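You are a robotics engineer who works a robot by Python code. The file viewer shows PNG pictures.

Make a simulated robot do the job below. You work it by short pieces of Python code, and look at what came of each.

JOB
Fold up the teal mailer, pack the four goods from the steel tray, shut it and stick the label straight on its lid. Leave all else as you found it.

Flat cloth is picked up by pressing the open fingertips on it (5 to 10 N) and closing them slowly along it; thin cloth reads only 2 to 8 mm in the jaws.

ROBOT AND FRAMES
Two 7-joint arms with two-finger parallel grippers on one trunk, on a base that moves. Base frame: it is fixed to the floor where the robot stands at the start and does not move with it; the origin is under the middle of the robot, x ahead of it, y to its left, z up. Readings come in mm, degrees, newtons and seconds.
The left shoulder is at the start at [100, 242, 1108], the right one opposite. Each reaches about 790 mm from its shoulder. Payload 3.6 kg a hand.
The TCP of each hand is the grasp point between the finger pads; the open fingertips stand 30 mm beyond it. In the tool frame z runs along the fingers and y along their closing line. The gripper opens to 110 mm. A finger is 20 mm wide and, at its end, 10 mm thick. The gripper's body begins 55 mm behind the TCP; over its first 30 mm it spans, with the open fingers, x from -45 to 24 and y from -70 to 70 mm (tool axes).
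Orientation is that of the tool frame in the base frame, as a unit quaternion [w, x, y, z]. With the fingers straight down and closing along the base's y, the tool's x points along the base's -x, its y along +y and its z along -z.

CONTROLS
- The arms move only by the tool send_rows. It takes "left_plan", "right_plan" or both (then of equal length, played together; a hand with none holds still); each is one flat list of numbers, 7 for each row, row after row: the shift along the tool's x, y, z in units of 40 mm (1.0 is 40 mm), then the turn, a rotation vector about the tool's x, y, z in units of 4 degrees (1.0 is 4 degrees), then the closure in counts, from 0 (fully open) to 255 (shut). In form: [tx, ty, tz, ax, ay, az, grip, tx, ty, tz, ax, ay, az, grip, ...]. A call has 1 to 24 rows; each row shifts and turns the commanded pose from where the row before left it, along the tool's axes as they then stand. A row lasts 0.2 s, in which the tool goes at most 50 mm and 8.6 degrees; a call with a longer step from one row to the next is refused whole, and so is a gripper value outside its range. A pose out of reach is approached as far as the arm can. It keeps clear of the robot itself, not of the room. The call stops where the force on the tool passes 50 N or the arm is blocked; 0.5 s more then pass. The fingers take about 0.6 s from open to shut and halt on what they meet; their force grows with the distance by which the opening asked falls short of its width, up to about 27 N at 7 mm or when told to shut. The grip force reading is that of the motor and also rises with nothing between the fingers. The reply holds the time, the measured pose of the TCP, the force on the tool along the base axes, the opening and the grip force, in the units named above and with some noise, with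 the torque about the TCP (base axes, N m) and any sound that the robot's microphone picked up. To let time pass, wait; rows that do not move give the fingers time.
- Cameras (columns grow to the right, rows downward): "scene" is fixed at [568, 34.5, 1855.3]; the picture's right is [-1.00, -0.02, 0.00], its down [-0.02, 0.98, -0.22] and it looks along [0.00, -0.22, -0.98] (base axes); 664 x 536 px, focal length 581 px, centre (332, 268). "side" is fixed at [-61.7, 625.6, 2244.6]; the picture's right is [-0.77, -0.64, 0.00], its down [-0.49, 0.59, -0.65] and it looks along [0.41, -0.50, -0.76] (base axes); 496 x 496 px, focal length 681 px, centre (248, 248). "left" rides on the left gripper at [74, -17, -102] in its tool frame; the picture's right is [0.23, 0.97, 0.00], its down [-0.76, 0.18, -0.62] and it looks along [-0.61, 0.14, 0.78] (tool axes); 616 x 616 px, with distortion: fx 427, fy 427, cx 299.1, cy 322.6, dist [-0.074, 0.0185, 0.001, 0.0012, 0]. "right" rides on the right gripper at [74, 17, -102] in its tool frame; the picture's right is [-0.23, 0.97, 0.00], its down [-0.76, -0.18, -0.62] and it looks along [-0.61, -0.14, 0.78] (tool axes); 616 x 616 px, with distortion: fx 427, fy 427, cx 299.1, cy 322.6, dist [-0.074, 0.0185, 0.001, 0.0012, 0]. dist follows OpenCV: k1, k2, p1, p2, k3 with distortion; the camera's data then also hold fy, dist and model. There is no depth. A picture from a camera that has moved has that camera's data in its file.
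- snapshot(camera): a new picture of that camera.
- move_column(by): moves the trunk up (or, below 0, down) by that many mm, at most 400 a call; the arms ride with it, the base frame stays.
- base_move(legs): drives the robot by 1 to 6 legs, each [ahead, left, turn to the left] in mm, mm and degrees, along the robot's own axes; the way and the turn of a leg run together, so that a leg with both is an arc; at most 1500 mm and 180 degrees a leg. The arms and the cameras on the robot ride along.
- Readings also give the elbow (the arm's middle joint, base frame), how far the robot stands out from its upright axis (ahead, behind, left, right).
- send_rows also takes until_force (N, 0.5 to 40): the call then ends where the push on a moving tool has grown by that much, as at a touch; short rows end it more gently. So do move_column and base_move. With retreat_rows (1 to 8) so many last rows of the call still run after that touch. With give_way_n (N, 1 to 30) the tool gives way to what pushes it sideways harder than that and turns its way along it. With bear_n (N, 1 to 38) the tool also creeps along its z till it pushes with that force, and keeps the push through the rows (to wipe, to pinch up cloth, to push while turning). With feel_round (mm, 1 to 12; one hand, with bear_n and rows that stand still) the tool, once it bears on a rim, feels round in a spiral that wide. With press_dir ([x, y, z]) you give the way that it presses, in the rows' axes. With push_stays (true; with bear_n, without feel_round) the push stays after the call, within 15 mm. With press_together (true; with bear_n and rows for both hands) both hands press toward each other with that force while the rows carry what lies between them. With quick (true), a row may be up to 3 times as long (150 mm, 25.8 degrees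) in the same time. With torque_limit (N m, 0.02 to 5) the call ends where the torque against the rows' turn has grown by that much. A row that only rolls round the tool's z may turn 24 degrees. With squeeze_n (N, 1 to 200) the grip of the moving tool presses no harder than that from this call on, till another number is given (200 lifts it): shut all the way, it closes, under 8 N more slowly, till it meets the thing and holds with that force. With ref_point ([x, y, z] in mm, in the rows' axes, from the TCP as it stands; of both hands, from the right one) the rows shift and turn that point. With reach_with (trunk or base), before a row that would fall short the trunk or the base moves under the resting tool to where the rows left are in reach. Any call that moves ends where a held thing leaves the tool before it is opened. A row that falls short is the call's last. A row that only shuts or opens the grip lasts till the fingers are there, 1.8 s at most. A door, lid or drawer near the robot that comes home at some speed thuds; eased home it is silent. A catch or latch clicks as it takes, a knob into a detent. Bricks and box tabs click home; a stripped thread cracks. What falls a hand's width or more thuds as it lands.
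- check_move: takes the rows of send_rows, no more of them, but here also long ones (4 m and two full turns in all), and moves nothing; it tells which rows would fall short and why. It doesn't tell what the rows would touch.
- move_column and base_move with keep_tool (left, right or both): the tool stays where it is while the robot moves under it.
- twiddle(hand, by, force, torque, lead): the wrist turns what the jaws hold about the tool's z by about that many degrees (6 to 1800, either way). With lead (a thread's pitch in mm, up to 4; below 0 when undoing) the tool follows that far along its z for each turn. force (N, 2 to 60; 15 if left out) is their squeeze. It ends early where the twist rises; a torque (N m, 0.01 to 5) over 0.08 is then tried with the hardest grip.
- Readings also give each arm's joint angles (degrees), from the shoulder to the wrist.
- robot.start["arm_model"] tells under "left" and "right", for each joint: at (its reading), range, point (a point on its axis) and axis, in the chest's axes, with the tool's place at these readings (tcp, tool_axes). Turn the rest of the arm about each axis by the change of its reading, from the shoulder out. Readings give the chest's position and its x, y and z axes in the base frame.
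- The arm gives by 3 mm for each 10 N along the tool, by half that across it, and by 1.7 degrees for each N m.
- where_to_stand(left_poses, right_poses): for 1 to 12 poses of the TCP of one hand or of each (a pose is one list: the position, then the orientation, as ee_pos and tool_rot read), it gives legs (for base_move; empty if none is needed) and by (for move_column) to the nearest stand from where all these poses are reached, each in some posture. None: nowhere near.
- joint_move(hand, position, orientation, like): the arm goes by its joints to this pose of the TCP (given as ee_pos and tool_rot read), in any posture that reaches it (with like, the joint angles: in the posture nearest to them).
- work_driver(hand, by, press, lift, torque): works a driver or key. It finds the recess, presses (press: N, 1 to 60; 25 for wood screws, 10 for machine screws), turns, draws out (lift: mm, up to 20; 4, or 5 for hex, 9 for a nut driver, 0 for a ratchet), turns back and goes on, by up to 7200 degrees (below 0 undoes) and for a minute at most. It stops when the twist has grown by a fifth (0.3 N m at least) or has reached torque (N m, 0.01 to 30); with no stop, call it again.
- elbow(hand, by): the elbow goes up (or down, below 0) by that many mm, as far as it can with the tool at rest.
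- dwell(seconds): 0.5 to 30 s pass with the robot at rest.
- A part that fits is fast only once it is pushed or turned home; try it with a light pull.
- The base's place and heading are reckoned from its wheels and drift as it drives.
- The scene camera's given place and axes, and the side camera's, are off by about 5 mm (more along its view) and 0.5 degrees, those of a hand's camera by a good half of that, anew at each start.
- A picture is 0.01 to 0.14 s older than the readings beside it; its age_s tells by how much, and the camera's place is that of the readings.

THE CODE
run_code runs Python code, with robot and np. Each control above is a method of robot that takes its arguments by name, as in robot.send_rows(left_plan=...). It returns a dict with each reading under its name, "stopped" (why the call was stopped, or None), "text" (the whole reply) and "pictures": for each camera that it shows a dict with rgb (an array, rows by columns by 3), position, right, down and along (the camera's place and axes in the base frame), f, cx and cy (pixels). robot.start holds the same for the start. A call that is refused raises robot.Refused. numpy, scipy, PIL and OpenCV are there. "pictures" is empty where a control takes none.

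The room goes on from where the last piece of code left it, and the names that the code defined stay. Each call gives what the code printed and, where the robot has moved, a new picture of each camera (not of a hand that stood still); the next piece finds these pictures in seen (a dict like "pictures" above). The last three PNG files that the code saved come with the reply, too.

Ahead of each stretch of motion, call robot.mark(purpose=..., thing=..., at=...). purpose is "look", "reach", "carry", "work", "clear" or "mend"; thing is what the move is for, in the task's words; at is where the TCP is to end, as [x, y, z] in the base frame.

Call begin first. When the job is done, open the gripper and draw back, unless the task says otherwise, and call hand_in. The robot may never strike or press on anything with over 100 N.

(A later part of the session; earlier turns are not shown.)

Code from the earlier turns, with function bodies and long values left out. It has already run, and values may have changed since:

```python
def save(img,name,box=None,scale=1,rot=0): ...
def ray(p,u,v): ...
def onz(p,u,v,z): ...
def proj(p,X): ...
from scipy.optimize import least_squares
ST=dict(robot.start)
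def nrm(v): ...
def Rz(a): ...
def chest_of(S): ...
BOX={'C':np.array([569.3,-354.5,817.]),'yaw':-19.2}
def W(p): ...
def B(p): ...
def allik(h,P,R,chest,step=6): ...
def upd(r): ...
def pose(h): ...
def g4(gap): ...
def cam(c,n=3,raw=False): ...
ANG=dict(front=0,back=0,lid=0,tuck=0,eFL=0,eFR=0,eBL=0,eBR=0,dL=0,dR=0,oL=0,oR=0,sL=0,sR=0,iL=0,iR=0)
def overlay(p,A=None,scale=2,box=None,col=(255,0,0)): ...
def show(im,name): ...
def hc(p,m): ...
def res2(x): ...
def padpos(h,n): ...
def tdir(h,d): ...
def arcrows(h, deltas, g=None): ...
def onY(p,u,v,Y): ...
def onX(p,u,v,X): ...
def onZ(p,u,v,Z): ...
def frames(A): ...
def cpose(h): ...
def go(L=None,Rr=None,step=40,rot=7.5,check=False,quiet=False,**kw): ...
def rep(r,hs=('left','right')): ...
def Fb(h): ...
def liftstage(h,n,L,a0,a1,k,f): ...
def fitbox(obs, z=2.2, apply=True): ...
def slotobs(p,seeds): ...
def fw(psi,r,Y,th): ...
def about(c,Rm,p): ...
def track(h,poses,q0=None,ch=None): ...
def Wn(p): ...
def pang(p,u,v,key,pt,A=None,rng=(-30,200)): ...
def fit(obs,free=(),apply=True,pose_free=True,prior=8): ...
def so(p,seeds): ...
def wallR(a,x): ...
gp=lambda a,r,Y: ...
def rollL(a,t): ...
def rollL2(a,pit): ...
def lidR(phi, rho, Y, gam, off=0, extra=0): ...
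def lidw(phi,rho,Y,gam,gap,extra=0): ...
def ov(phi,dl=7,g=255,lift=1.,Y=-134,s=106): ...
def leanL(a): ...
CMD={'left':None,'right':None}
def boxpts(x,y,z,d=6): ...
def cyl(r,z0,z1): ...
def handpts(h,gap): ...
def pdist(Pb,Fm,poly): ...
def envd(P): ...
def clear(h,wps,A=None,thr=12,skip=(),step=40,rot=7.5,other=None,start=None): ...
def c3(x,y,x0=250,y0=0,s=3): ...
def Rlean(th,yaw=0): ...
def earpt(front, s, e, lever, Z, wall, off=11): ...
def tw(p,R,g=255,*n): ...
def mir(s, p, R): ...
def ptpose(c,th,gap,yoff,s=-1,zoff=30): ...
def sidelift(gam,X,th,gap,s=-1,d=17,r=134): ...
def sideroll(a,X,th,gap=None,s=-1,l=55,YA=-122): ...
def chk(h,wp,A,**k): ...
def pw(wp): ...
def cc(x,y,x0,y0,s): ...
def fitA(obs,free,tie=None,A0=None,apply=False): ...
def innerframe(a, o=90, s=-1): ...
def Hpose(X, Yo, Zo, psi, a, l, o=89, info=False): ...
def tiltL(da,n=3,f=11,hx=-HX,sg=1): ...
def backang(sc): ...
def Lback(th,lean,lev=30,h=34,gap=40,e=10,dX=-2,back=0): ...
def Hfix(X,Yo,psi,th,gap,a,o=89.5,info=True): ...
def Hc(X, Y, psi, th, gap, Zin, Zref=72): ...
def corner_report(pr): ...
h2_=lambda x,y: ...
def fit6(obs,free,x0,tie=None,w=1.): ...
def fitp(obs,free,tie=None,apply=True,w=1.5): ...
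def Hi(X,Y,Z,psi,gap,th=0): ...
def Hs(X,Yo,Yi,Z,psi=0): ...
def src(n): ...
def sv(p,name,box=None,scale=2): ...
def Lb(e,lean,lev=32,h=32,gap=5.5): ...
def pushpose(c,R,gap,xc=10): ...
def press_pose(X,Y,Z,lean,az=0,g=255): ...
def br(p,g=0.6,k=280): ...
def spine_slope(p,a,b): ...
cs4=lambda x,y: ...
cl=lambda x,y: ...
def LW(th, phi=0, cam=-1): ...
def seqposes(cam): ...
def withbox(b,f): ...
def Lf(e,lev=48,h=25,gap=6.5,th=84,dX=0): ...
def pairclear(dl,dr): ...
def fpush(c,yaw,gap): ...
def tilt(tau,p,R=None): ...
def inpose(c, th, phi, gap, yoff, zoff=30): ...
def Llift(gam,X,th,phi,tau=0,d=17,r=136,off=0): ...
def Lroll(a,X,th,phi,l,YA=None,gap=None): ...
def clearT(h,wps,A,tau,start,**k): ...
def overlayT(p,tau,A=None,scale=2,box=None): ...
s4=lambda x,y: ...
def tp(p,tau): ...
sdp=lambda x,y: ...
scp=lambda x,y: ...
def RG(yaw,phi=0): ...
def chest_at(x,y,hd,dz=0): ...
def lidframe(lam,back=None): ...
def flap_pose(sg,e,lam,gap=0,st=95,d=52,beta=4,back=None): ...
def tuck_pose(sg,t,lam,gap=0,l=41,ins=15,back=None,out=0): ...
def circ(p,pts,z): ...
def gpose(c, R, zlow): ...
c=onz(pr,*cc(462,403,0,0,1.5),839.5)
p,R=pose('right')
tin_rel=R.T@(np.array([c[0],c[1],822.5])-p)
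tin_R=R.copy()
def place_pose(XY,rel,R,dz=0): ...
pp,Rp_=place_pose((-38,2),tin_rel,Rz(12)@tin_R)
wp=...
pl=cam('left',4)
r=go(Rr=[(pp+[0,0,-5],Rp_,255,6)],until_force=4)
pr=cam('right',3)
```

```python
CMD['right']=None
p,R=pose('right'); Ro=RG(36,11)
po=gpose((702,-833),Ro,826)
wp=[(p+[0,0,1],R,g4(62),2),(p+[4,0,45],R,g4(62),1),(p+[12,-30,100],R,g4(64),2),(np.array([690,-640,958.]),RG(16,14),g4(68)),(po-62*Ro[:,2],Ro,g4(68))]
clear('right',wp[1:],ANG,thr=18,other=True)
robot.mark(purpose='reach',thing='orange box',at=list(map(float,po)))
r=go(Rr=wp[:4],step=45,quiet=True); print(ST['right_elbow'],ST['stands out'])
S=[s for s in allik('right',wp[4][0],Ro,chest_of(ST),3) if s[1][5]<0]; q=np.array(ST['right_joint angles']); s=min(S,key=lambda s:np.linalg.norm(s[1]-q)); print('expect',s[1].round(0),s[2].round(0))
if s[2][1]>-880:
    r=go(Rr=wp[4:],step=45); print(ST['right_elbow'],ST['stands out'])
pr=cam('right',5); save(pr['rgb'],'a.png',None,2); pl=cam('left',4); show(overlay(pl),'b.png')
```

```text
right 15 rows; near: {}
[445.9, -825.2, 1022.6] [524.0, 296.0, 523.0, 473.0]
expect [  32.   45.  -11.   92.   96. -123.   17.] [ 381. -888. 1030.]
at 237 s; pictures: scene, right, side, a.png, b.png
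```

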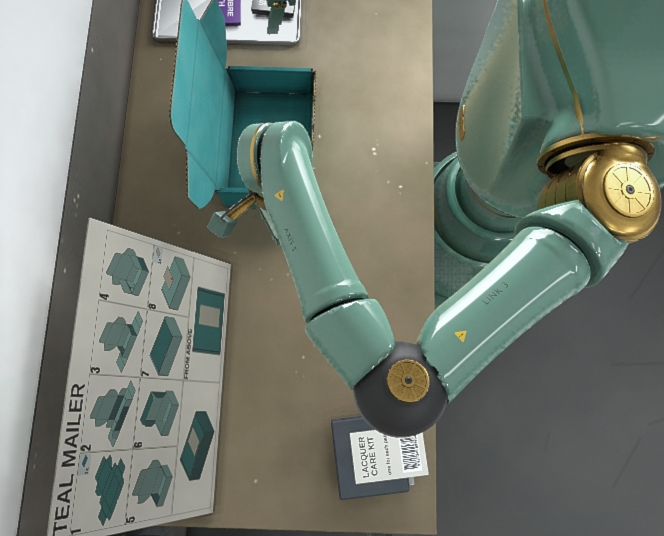

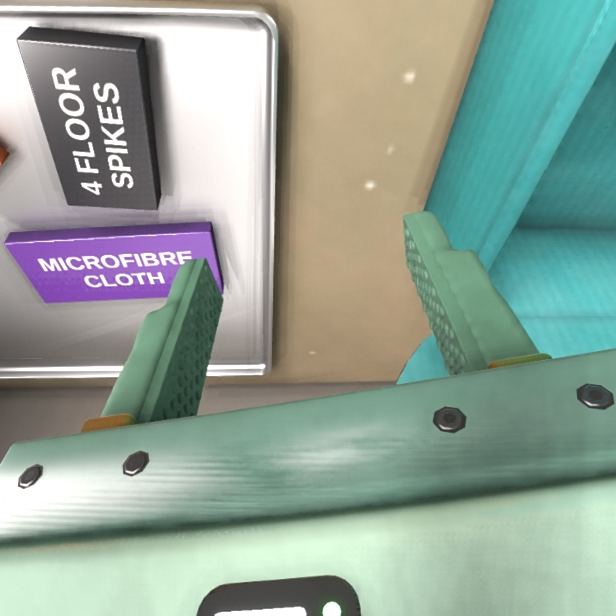

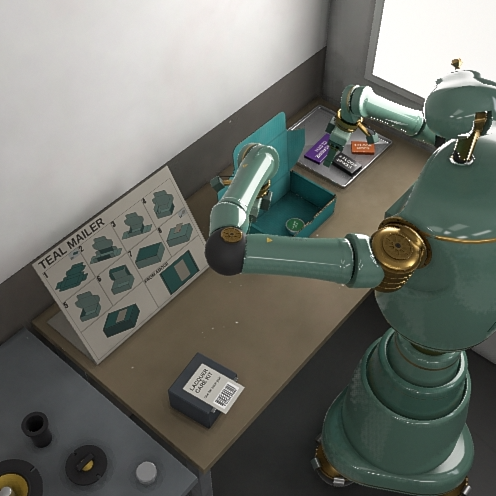

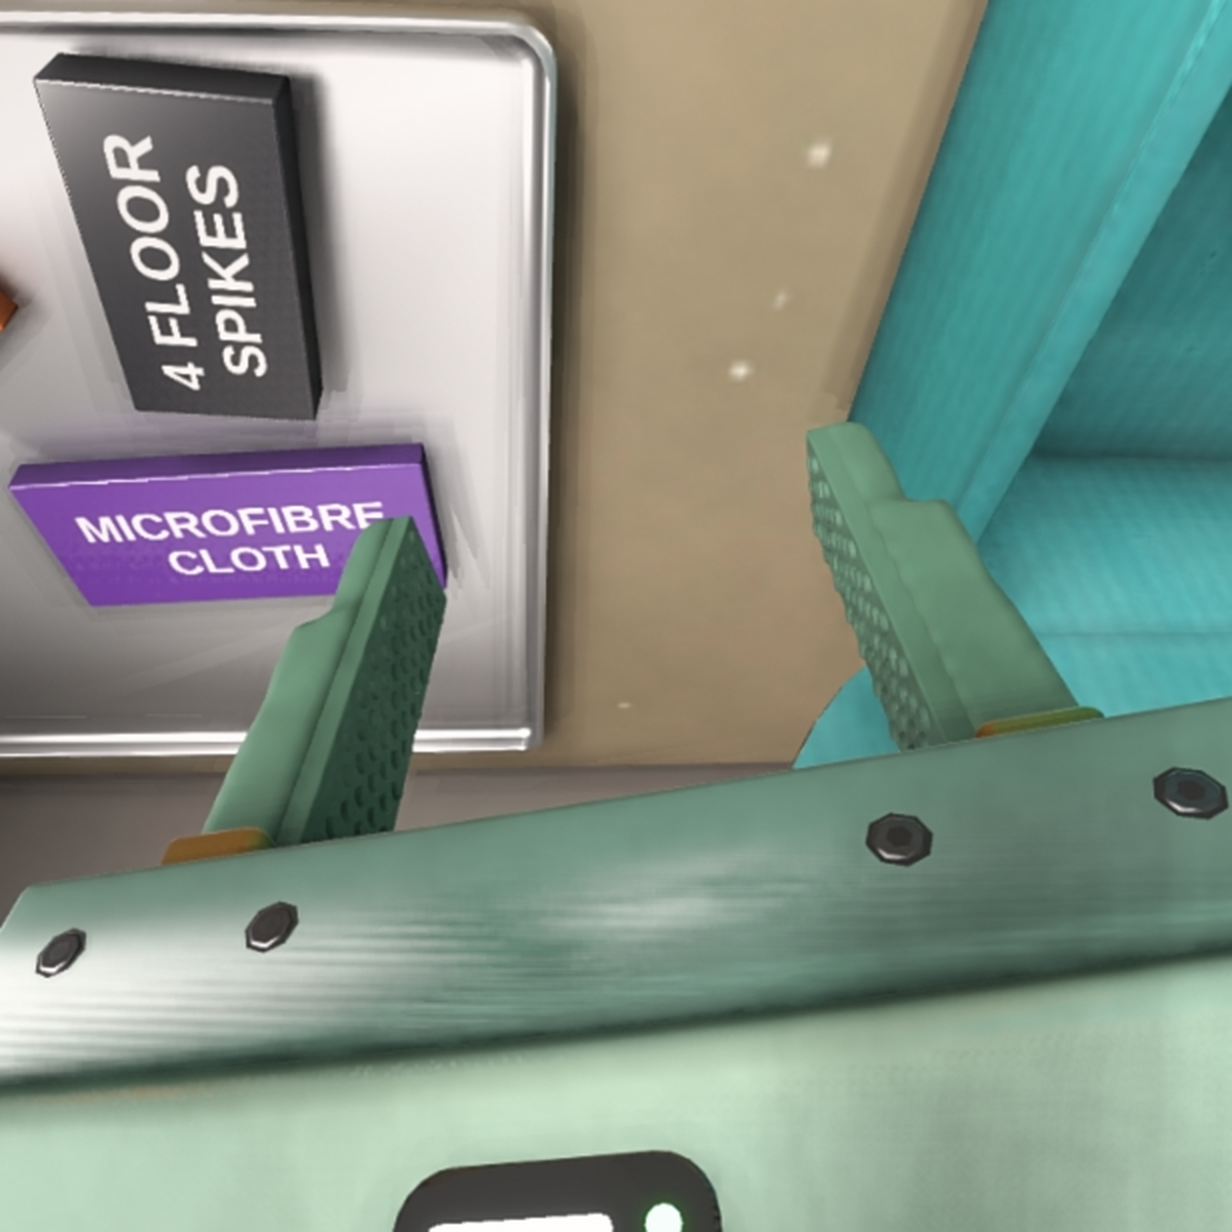

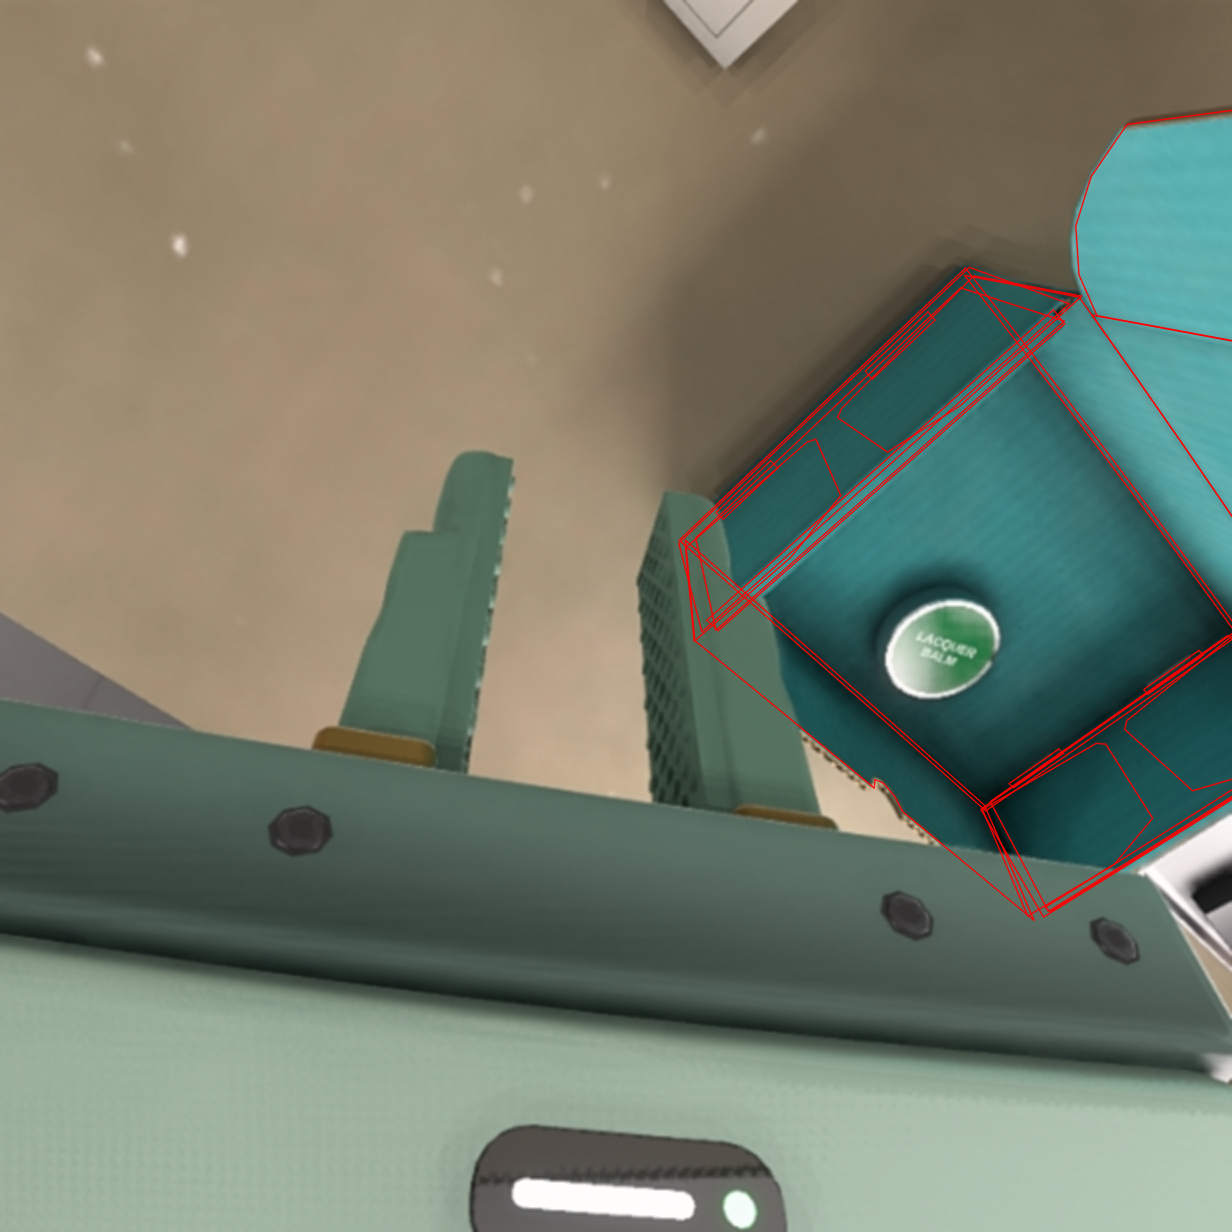

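```python
def fitbox(p,tops,bots,x0,zf=822.5,extra=()):
    # tops/bots: (u,v,sx,sy); x: cx,cy,yaw,L,W,h
    def pt(x,sx,sy,top): return np.array([x[0],x[1],zf+(x[5] if top else 0)])+Rz(x[2])@[sx*x[3]/2,sy*x[4]/2,0]
    def rs(x):
        r=[]
        for L,top in ((tops,1),(bots,0)):
            for u,v,sx,sy in L: r+=list(proj(p,pt(x,sx,sy,top))[0]-h2_(u,v))
        return np.r_[r,(x-x0)/30]
    f=least_squares(rs,np.array(x0,float)); print(f.x.round(1),f.fun[:-6].round(1)); return f.x
blk=fitbox(pr,[(35,78,-1,-1),(273,99,-1,1),(316,418,1,1),(135,410,1,-1)],[(55,57,-1,-1),(289,76,-1,1)],[700,-738,-6,84,48,22])
pur=fitbox(pr,[(11,489,-1,1),(420,463,1,1),(91,605,-1,-1)],[(20,466,-1,1),(423,445,1,1)],[796,-753,92,126,57,13])
print('orange corner',onz(pr,*h2_(16,305),822.5).round(1),onz(pr,*h2_(2,330),836).round(1))
print('tin in box',onZ(pl,*h2_(943,648),19).round(1))
r=upd(robot.elbow(hand='right',by=-35)); print(ST['right_elbow'],ST['right_joint angles']); CMD['right']=None
S=[s for s in allik('right',wp[4][0],Ro,chest_of(ST),3) if s[1][5]<0]; q=np.array(ST['right_joint angles']); s=min(S,key=lambda s:np.linalg.norm(s[1]-q)); print('expect',s[1].round(0),s[2].round(0))
if s[2][1]>-872:
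    r=go(Rr=wp[4:],step=45); print(ST['right_elbow'],ST['stands out'])
    pr=cam('right',5); save(pr['rgb'],'a.png',None,2)
```

```text
[ 702.3 -736.2   -4.6   83.9   49.4   13.6] [-1.2 -0.   0.9  0.3  0.   0.5  1.  -0.8  0.6 -0.6 -1.1  0.6]
[ 798.  -750.3   93.8  129.    55.8    9.7] [-0.8 -0.6  0.1  0.6  0.4 -0.3  0.4  0.7 -0.1 -0.4]
orange corner [ 718.1 -792.5  822.5] [ 717.3 -790.6  836. ]
tin in box [-28.4  -0.1  19. ]
[440.6, -788.1, 993.4] [39.9, 24.6, -25.3, 109.5, 96.8, -147.2, 78.6]
expect [  31.   35.    0.   92.   93. -137.   19.] [ 391. -849.  998.]
t 239.7 stopped: None
right Btcp [  -3.6 -408.4  100. ] tip [   1.1 -405.1   70.5] z [ 0.15  0.11 -0.98] x [-0.79 -0.59 -0.19] F [-0.5 -0.2 -0.7] M [-0.01 -0.04 -0.01] gap 68.8 0.0 q [  30   40   -4   94   95 -131   19]
  > stops so far: 1, the hardest at 54 N
[383.1, -869.2, 1013.0] [533.0, 296.0, 523.0, 507.0]
at 240 s; pictures: scene, right, side, a.png
```

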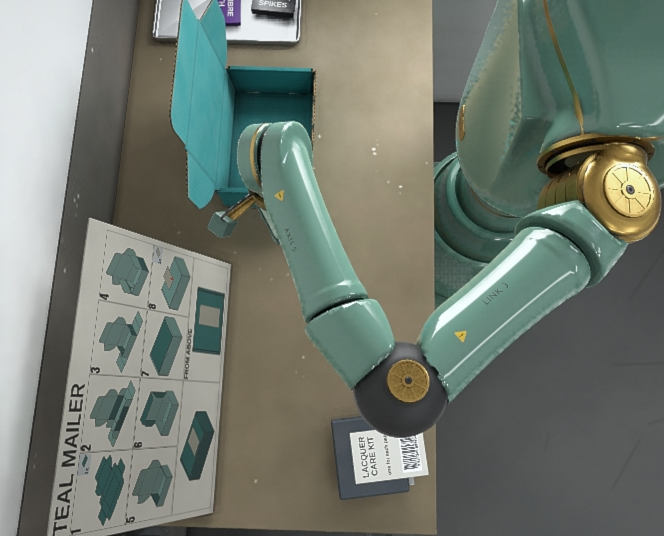

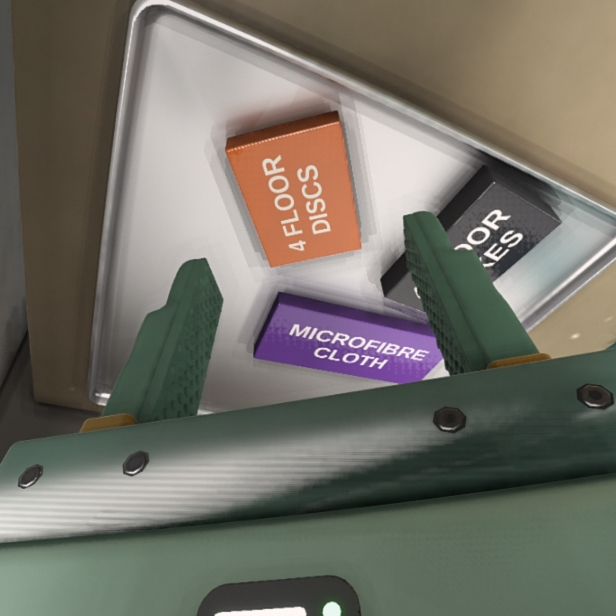

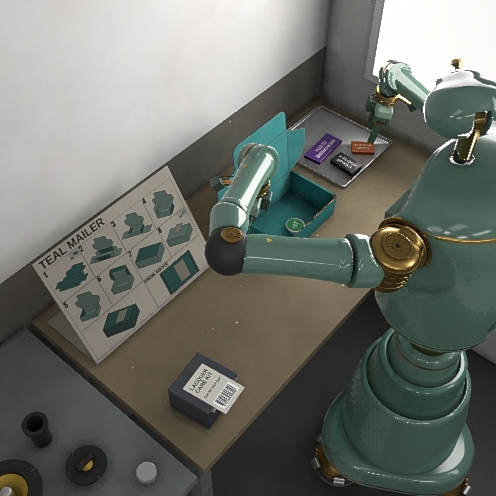

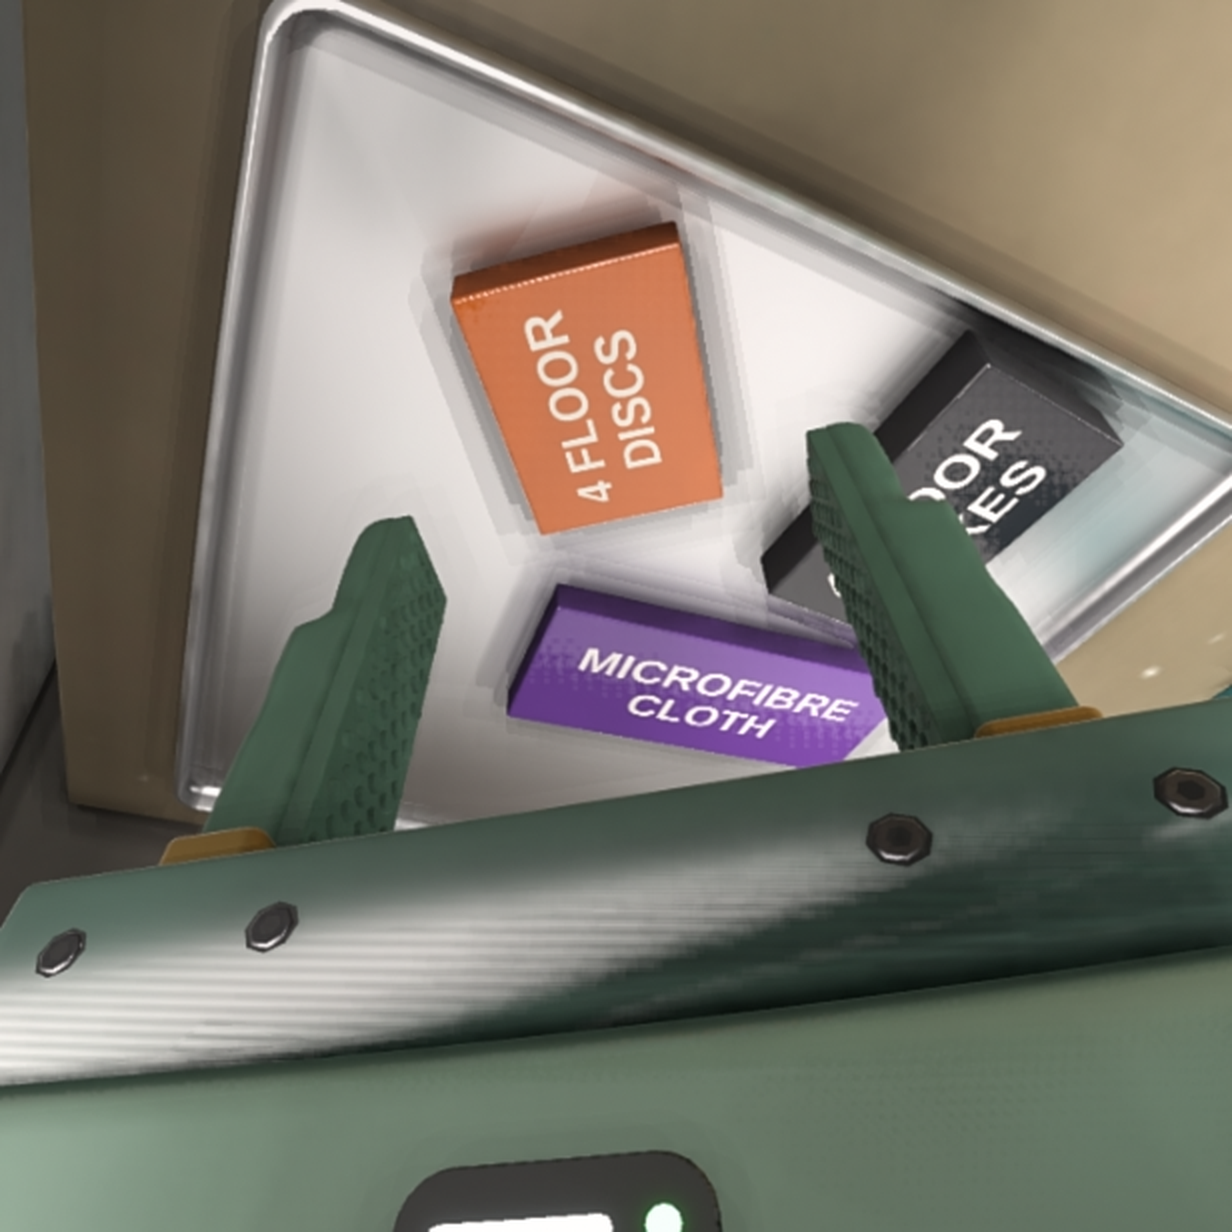

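```python
cprev=np.array([690,-640,958.])+RG(16,14)@[74,17,-102]
def cpt(x,sx,sy,top,zf=822.5): return np.array([x[0],x[1],zf+(x[5] if top else 0)])+Rz(x[2])@[sx*x[3]/2,sy*x[4]/2,0]
def tri2(P,uv):
    o,d=ray(pr,*h2_(*uv)); d0=nrm(P-cprev); A=np.zeros((3,3));b=np.zeros(3)
    for oo,dd in((o,d),(cprev,d0)): M=np.eye(3)-np.outer(dd,dd);A+=M;b+=M@oo
    X=np.linalg.solve(A,b); return X.round(1),round(float(np.linalg.norm(np.cross(X-o,d))),1)
print('blk bot',tri2(cpt(blk,-1,-1,0),(972,333)),'top',tri2(cpt(blk,-1,-1,1),(990,365)),tri2(cpt(blk,-1,1,1),(1120,443)),tri2(cpt(blk,1,-1,1),(770,594)))
print('pur bot',tri2(cpt(pur,-1,1,0),(558,586)),'top',tri2(cpt(pur,-1,1,1),(560,602)),tri2(cpt(pur,-1,-1,1),(508,716)))
for zf in (822.5,825):
    org=fitbox(pr,[(452,301,-1,-1),(680,241,-1,1),(722,497,1,1),(541,533,1,-1)],[(455,277,-1,-1),(675,222,-1,1)],[702,-833,36,70,48,12],zf=zf)
print('table edge',[onz(pr,*h2_(*q),820.3).round(0) for q in ((22,10),(50,500),(70,802))])
```

```text
blk bot (array([ 657.6, -756.4,  824.6]), 0.3) top (array([ 657.9, -756.5,  838. ]), 0.1) (array([ 662.2, -708.2,  836.4]), 0.2) (array([ 741.2, -763.5,  837.5]), 0.1)
pur bot (array([ 773.9, -816.1,  823.1]), 0.1) top (array([ 773.3, -816.1,  831.9]), 1.0) (array([ 830. , -812.7,  832.7]), 0.3)
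[ 705.2 -832.1   36.7   69.2   49.4   10.3] [-0.3 -0.7 -0.1  0.8  0.3 -0.2  0.2  0.1  0.1  0.1 -0.  -0.1]
[ 703.8 -832.8   36.7   68.3   48.7   10.1] [-0.3 -0.7 -0.1  0.8  0.3 -0.2  0.2  0.2  0.1  0.1 -0.  -0.1]
table edge [array([ 673., -961.,  820.]), array([ 796., -960.,  820.]), array([ 972., -962.,  820.])]
at 240 s; pictures: none, as the robot has not moved
```

```python
CMD['right']=None
Ro=RG(36.7,11); oc=np.array([704.6,-832.4,823.5])
po=gpose(oc[:2],Ro,825.5)
r=go(Rr=[(po-9*Ro[:,2],Ro,g4(64),2)],quiet=True); print(pose('right')[0]-(po-9*Ro[:,2]),ST['right_elbow']); CMD['right']=None
r=go(Rr=[(po,Ro,g4(62),1),(po,Ro,255,2)]); p,R=pose('right'); print(p-po)
pr=cam('right',3); save(pr['rgb'],'a.png',None,2)
```

```text
[-0.81  2.47 -1.79] [386.8, -841.8, 988.0]
t 242.7 stopped: None
right Btcp [  11.9 -404.2   37.1] tip [  16.4 -400.7    7.6] z [ 0.15  0.12 -0.98] x [-0.78 -0.6  -0.19] F [0.6 0.4 1.4] M [ 0.02 -0.03  0.  ] gap 49.3 27.3 q [  30   33   -4   84   80 -120    4]
  > stops so far: 1, the hardest at 54 N
[ 0.71 -1.36  1.54]
at 243 s; pictures: scene, right, side, a.png
```

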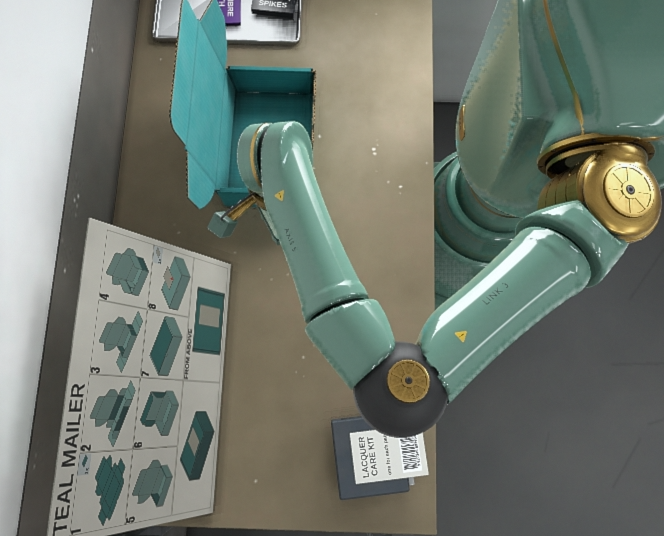

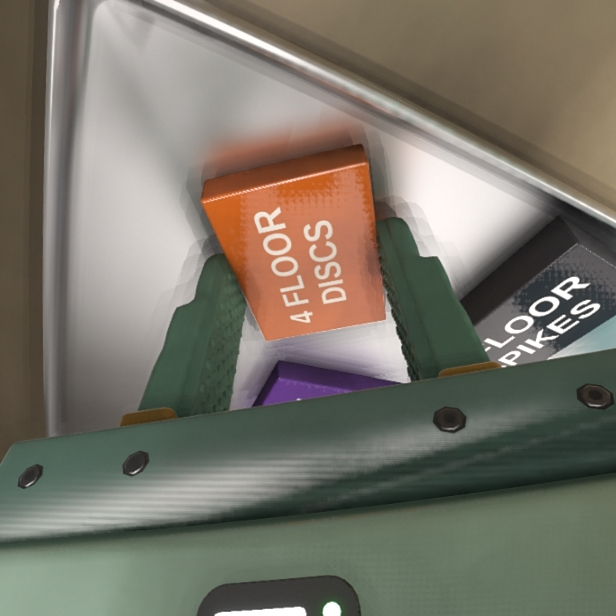

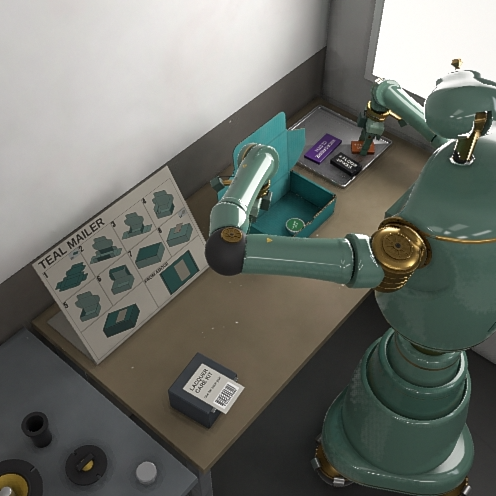

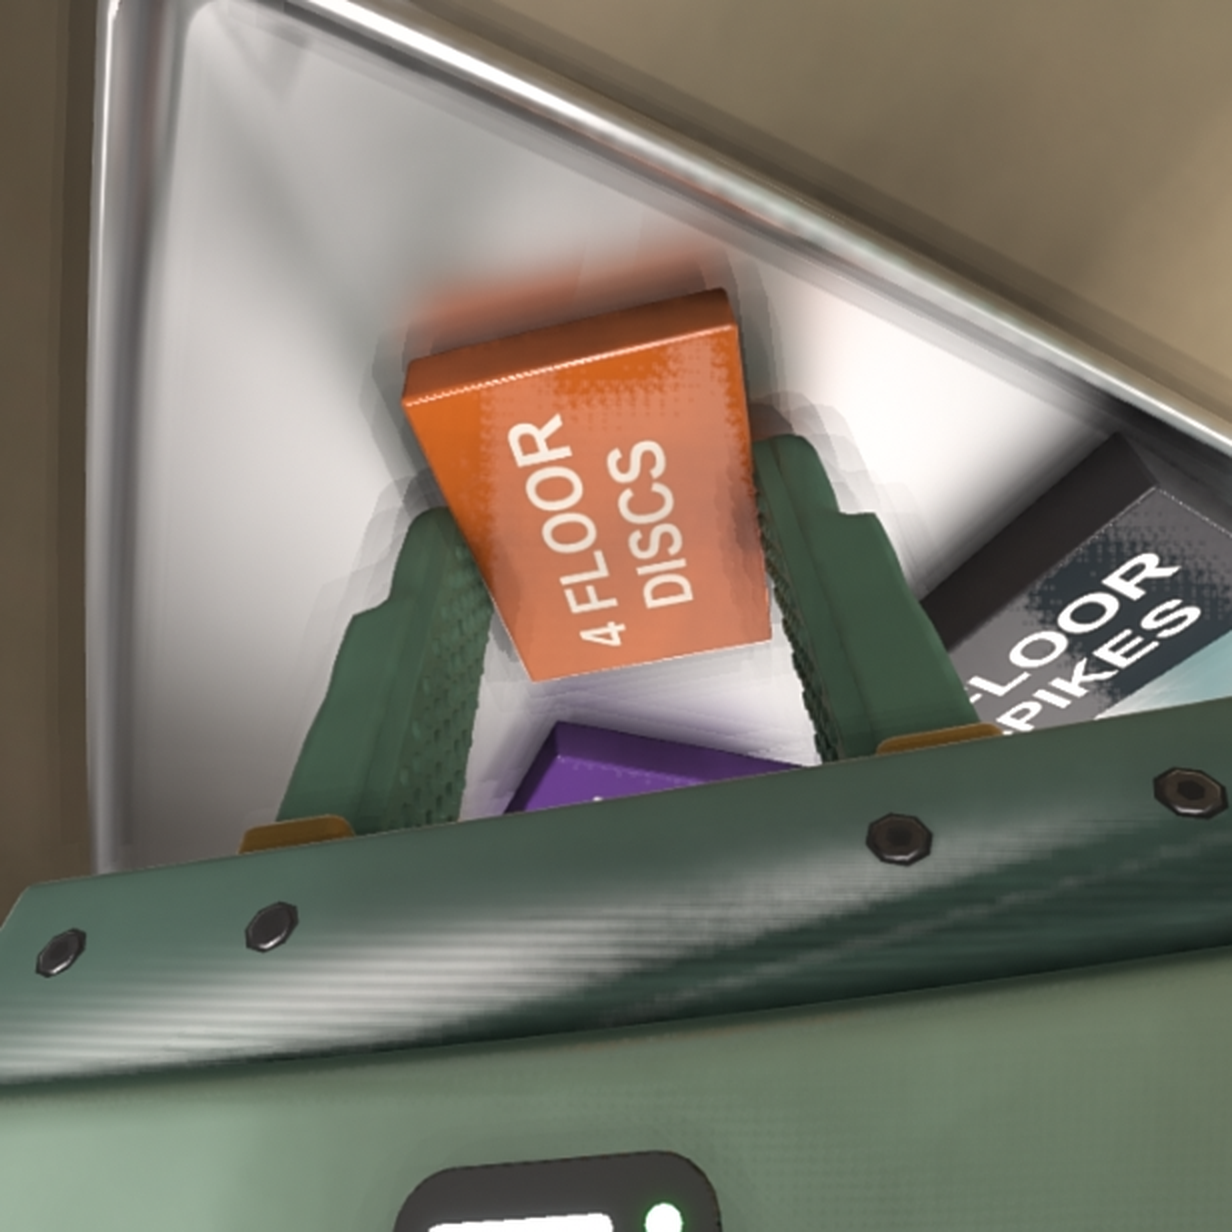

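```python
org=fitbox(pr,[(405,403,-1,-1),(736,325,-1,1),(770,639,1,1),(533,680,1,-1)],[(410,362,-1,-1),(724,289,-1,1)],[704,-833,36.7,69,49.4,10.3],zf=823.5)
p,R=pose('right'); o_rel=R.T@(np.array([org[0],org[1],823.5])-p); o_R=Rz(-org[2])@R
CMD['right']=None
pp,Rp_=place_pose((36,-9),o_rel,o_R); print(B(pp))
wp=[(p+[0,8,45],R,255,2),(np.array([705,-700,945.]),Rz(18)@o_R,255),(np.array([705,-600,958.]),Rz(6)@o_R,255),(pp+[-12,-30,98],Rp_,255),(pp+[-3,0,36],Rp_,255)]
clear('right',wp[1:],ANG,thr=20,other=True)
robot.mark(purpose='carry',thing='orange box',at=list(map(float,pp)))
r=go(Rr=wp,step=45); print(ST['right_elbow'],ST['stands out'])
pr=cam('right',4); show(overlay(pr),'a.png'); pl=cam('left',4); show(overlay(pl),'b.png')
```

```text
[ 704.7 -833.2   37.    67.7   48.4   10.8] [-0.7 -0.7 -0.4  0.5  0.7 -0.2 -0.2  0.2  0.8  0.1  0.1  0.1]
[31.36 -9.81 36.9 ]
right 14 rows; near: {'f+:tray': (6.1, 1), 'f-:tray': (6.1, 1)}
t 246.1 stopped: None
right Btcp [ 33.2 -12.9  69.4] tip [ 39.  -12.9  40. ] z [ 0.19 -0.   -0.98] x [-0.98 -0.   -0.19] F [-0.3 -1.  -0.1] M [ 0.02 -0.02  0.02] gap 49.3 27.0 q [  55    2  -55   78   73 -122   94]
  > stops so far: 1, the hardest at 54 N
[507.7, -660.8, 1026.3] [557.0, 296.0, 523.0, 309.0]
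at 246 s; pictures: scene, right, side, a.png, b.png
```

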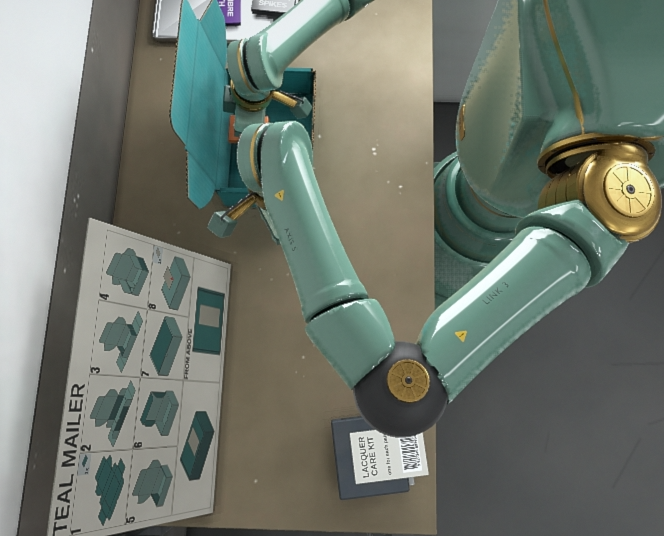

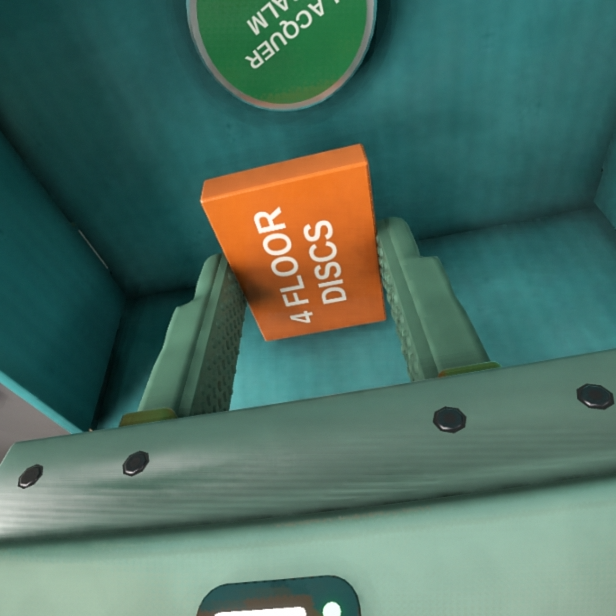

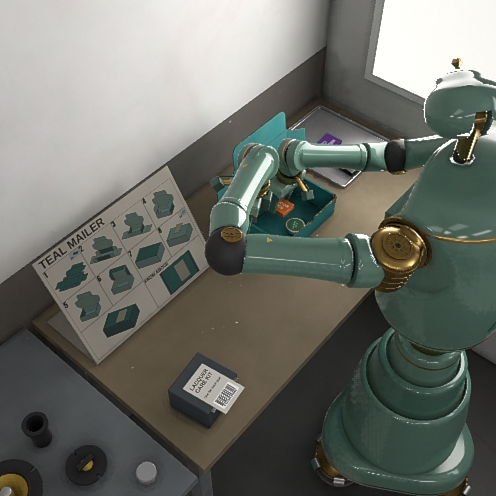

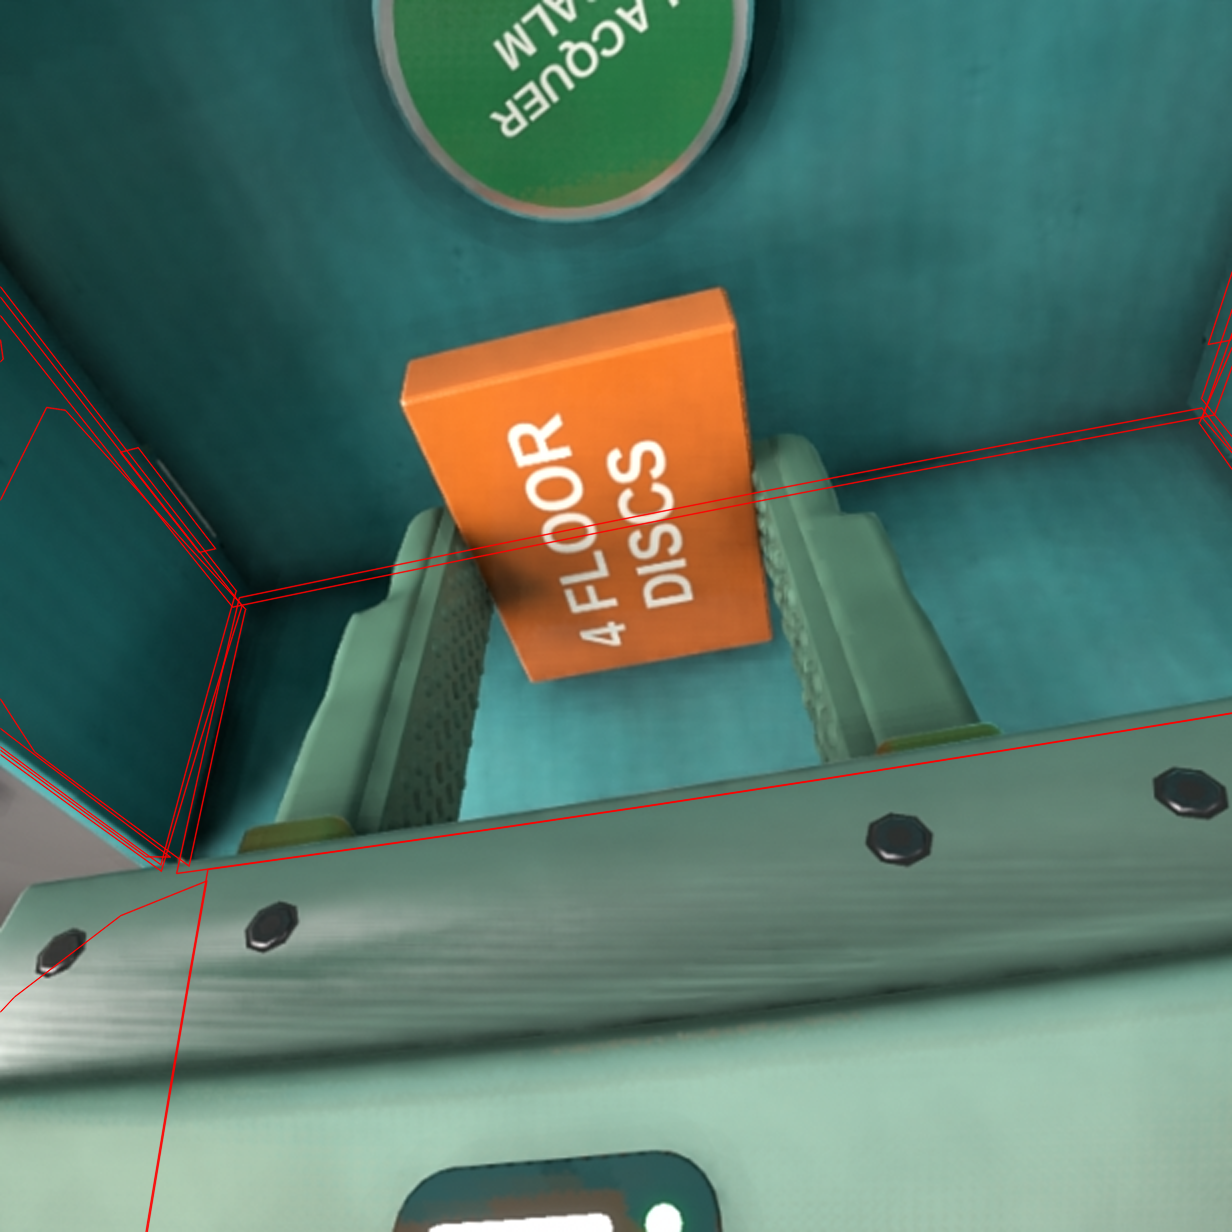

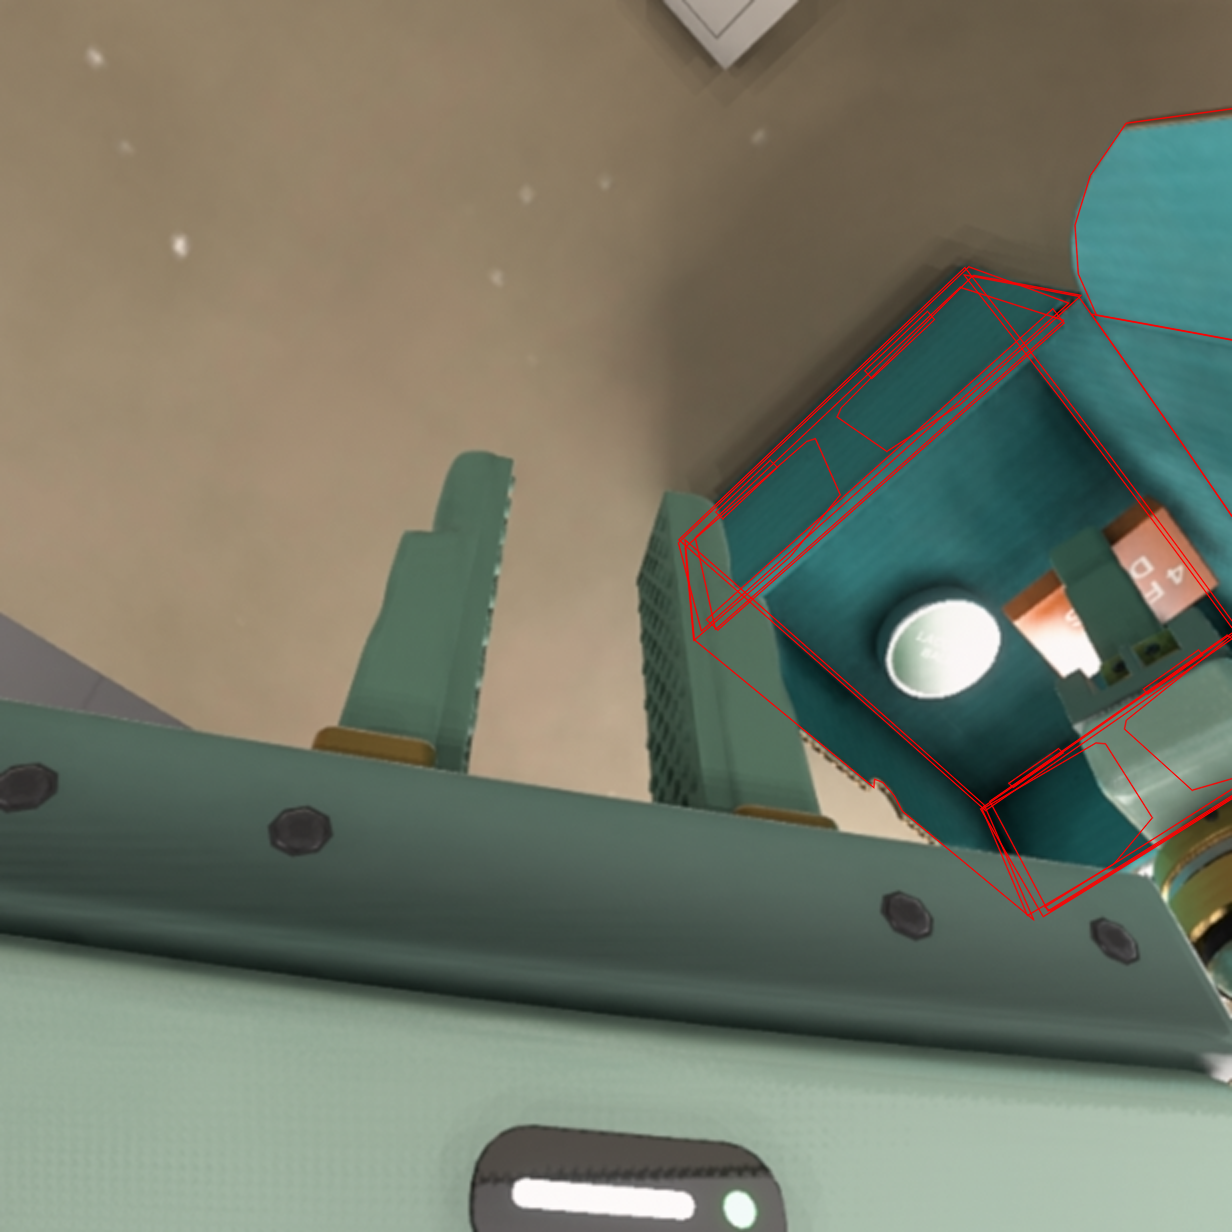

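```python
P=np.array([onZ(pr,*h2_(*q),17)[:2] for q in ((373,20),(425,150),(565,222),(700,165),(753,20))]); f=least_squares(lambda x:np.linalg.norm(P-x[:2],axis=1)-x[2],[*P.mean(0),25]); print('tin',f.x.round(1))
print('back foot',onZ(pr,*h2_(254,595),2).round(1),onZ(pr,*h2_(1190,412),2).round(1),onZ(pr,*h2_(950,458),2).round(1))
tinB=f.x
xc=((tinB[0]+26.5)+74)/2; print(xc)
pp,Rp_=place_pose((xc,-9),o_rel,o_R); CMD['right']=None
r=go(Rr=[(pp+[0,0,7],Rp_,255,2)],quiet=True); e=pose('right')[0]-(pp+[0,0,7]); print(e); CMD['right']=None
r=go(Rr=[(pp+[0,0,-5],Rp_,255,4)],until_force=4); print(B(pose('right')[0]+pose('right')[1]@o_rel))
pr=cam('right',3); show(overlay(pr),'a.png')
```

```text
tin [-29.   -3.3  26.1]
back foot [  73.1 -111.8    2. ] [ 73.5 113.6   2. ] [73.7 60.4  2. ]
35.75707926644769
[0.61 0.2  0.1 ]
t 248.7 stopped: stopped in row 4 (right hand): the force on the tool changed by as much as was asked; the commanded pose now lies on the row's line, as far along as the tool got
right Btcp [29.3 -8.3 34.7] tip [35.  -8.3  5.3] z [ 0.19  0.   -0.98] x [-0.98  0.   -0.19] F [ 0.8 -0.4  2.1] M [-0.05 -0.    0.03] gap 49.3 27.5 q [  53    2  -56   74   67 -114   90]
  > stops so far: 1, the hardest at 54 N
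[34.01 -7.55 -0.19]
at 249 s; pictures: scene, right, side, a.png
```

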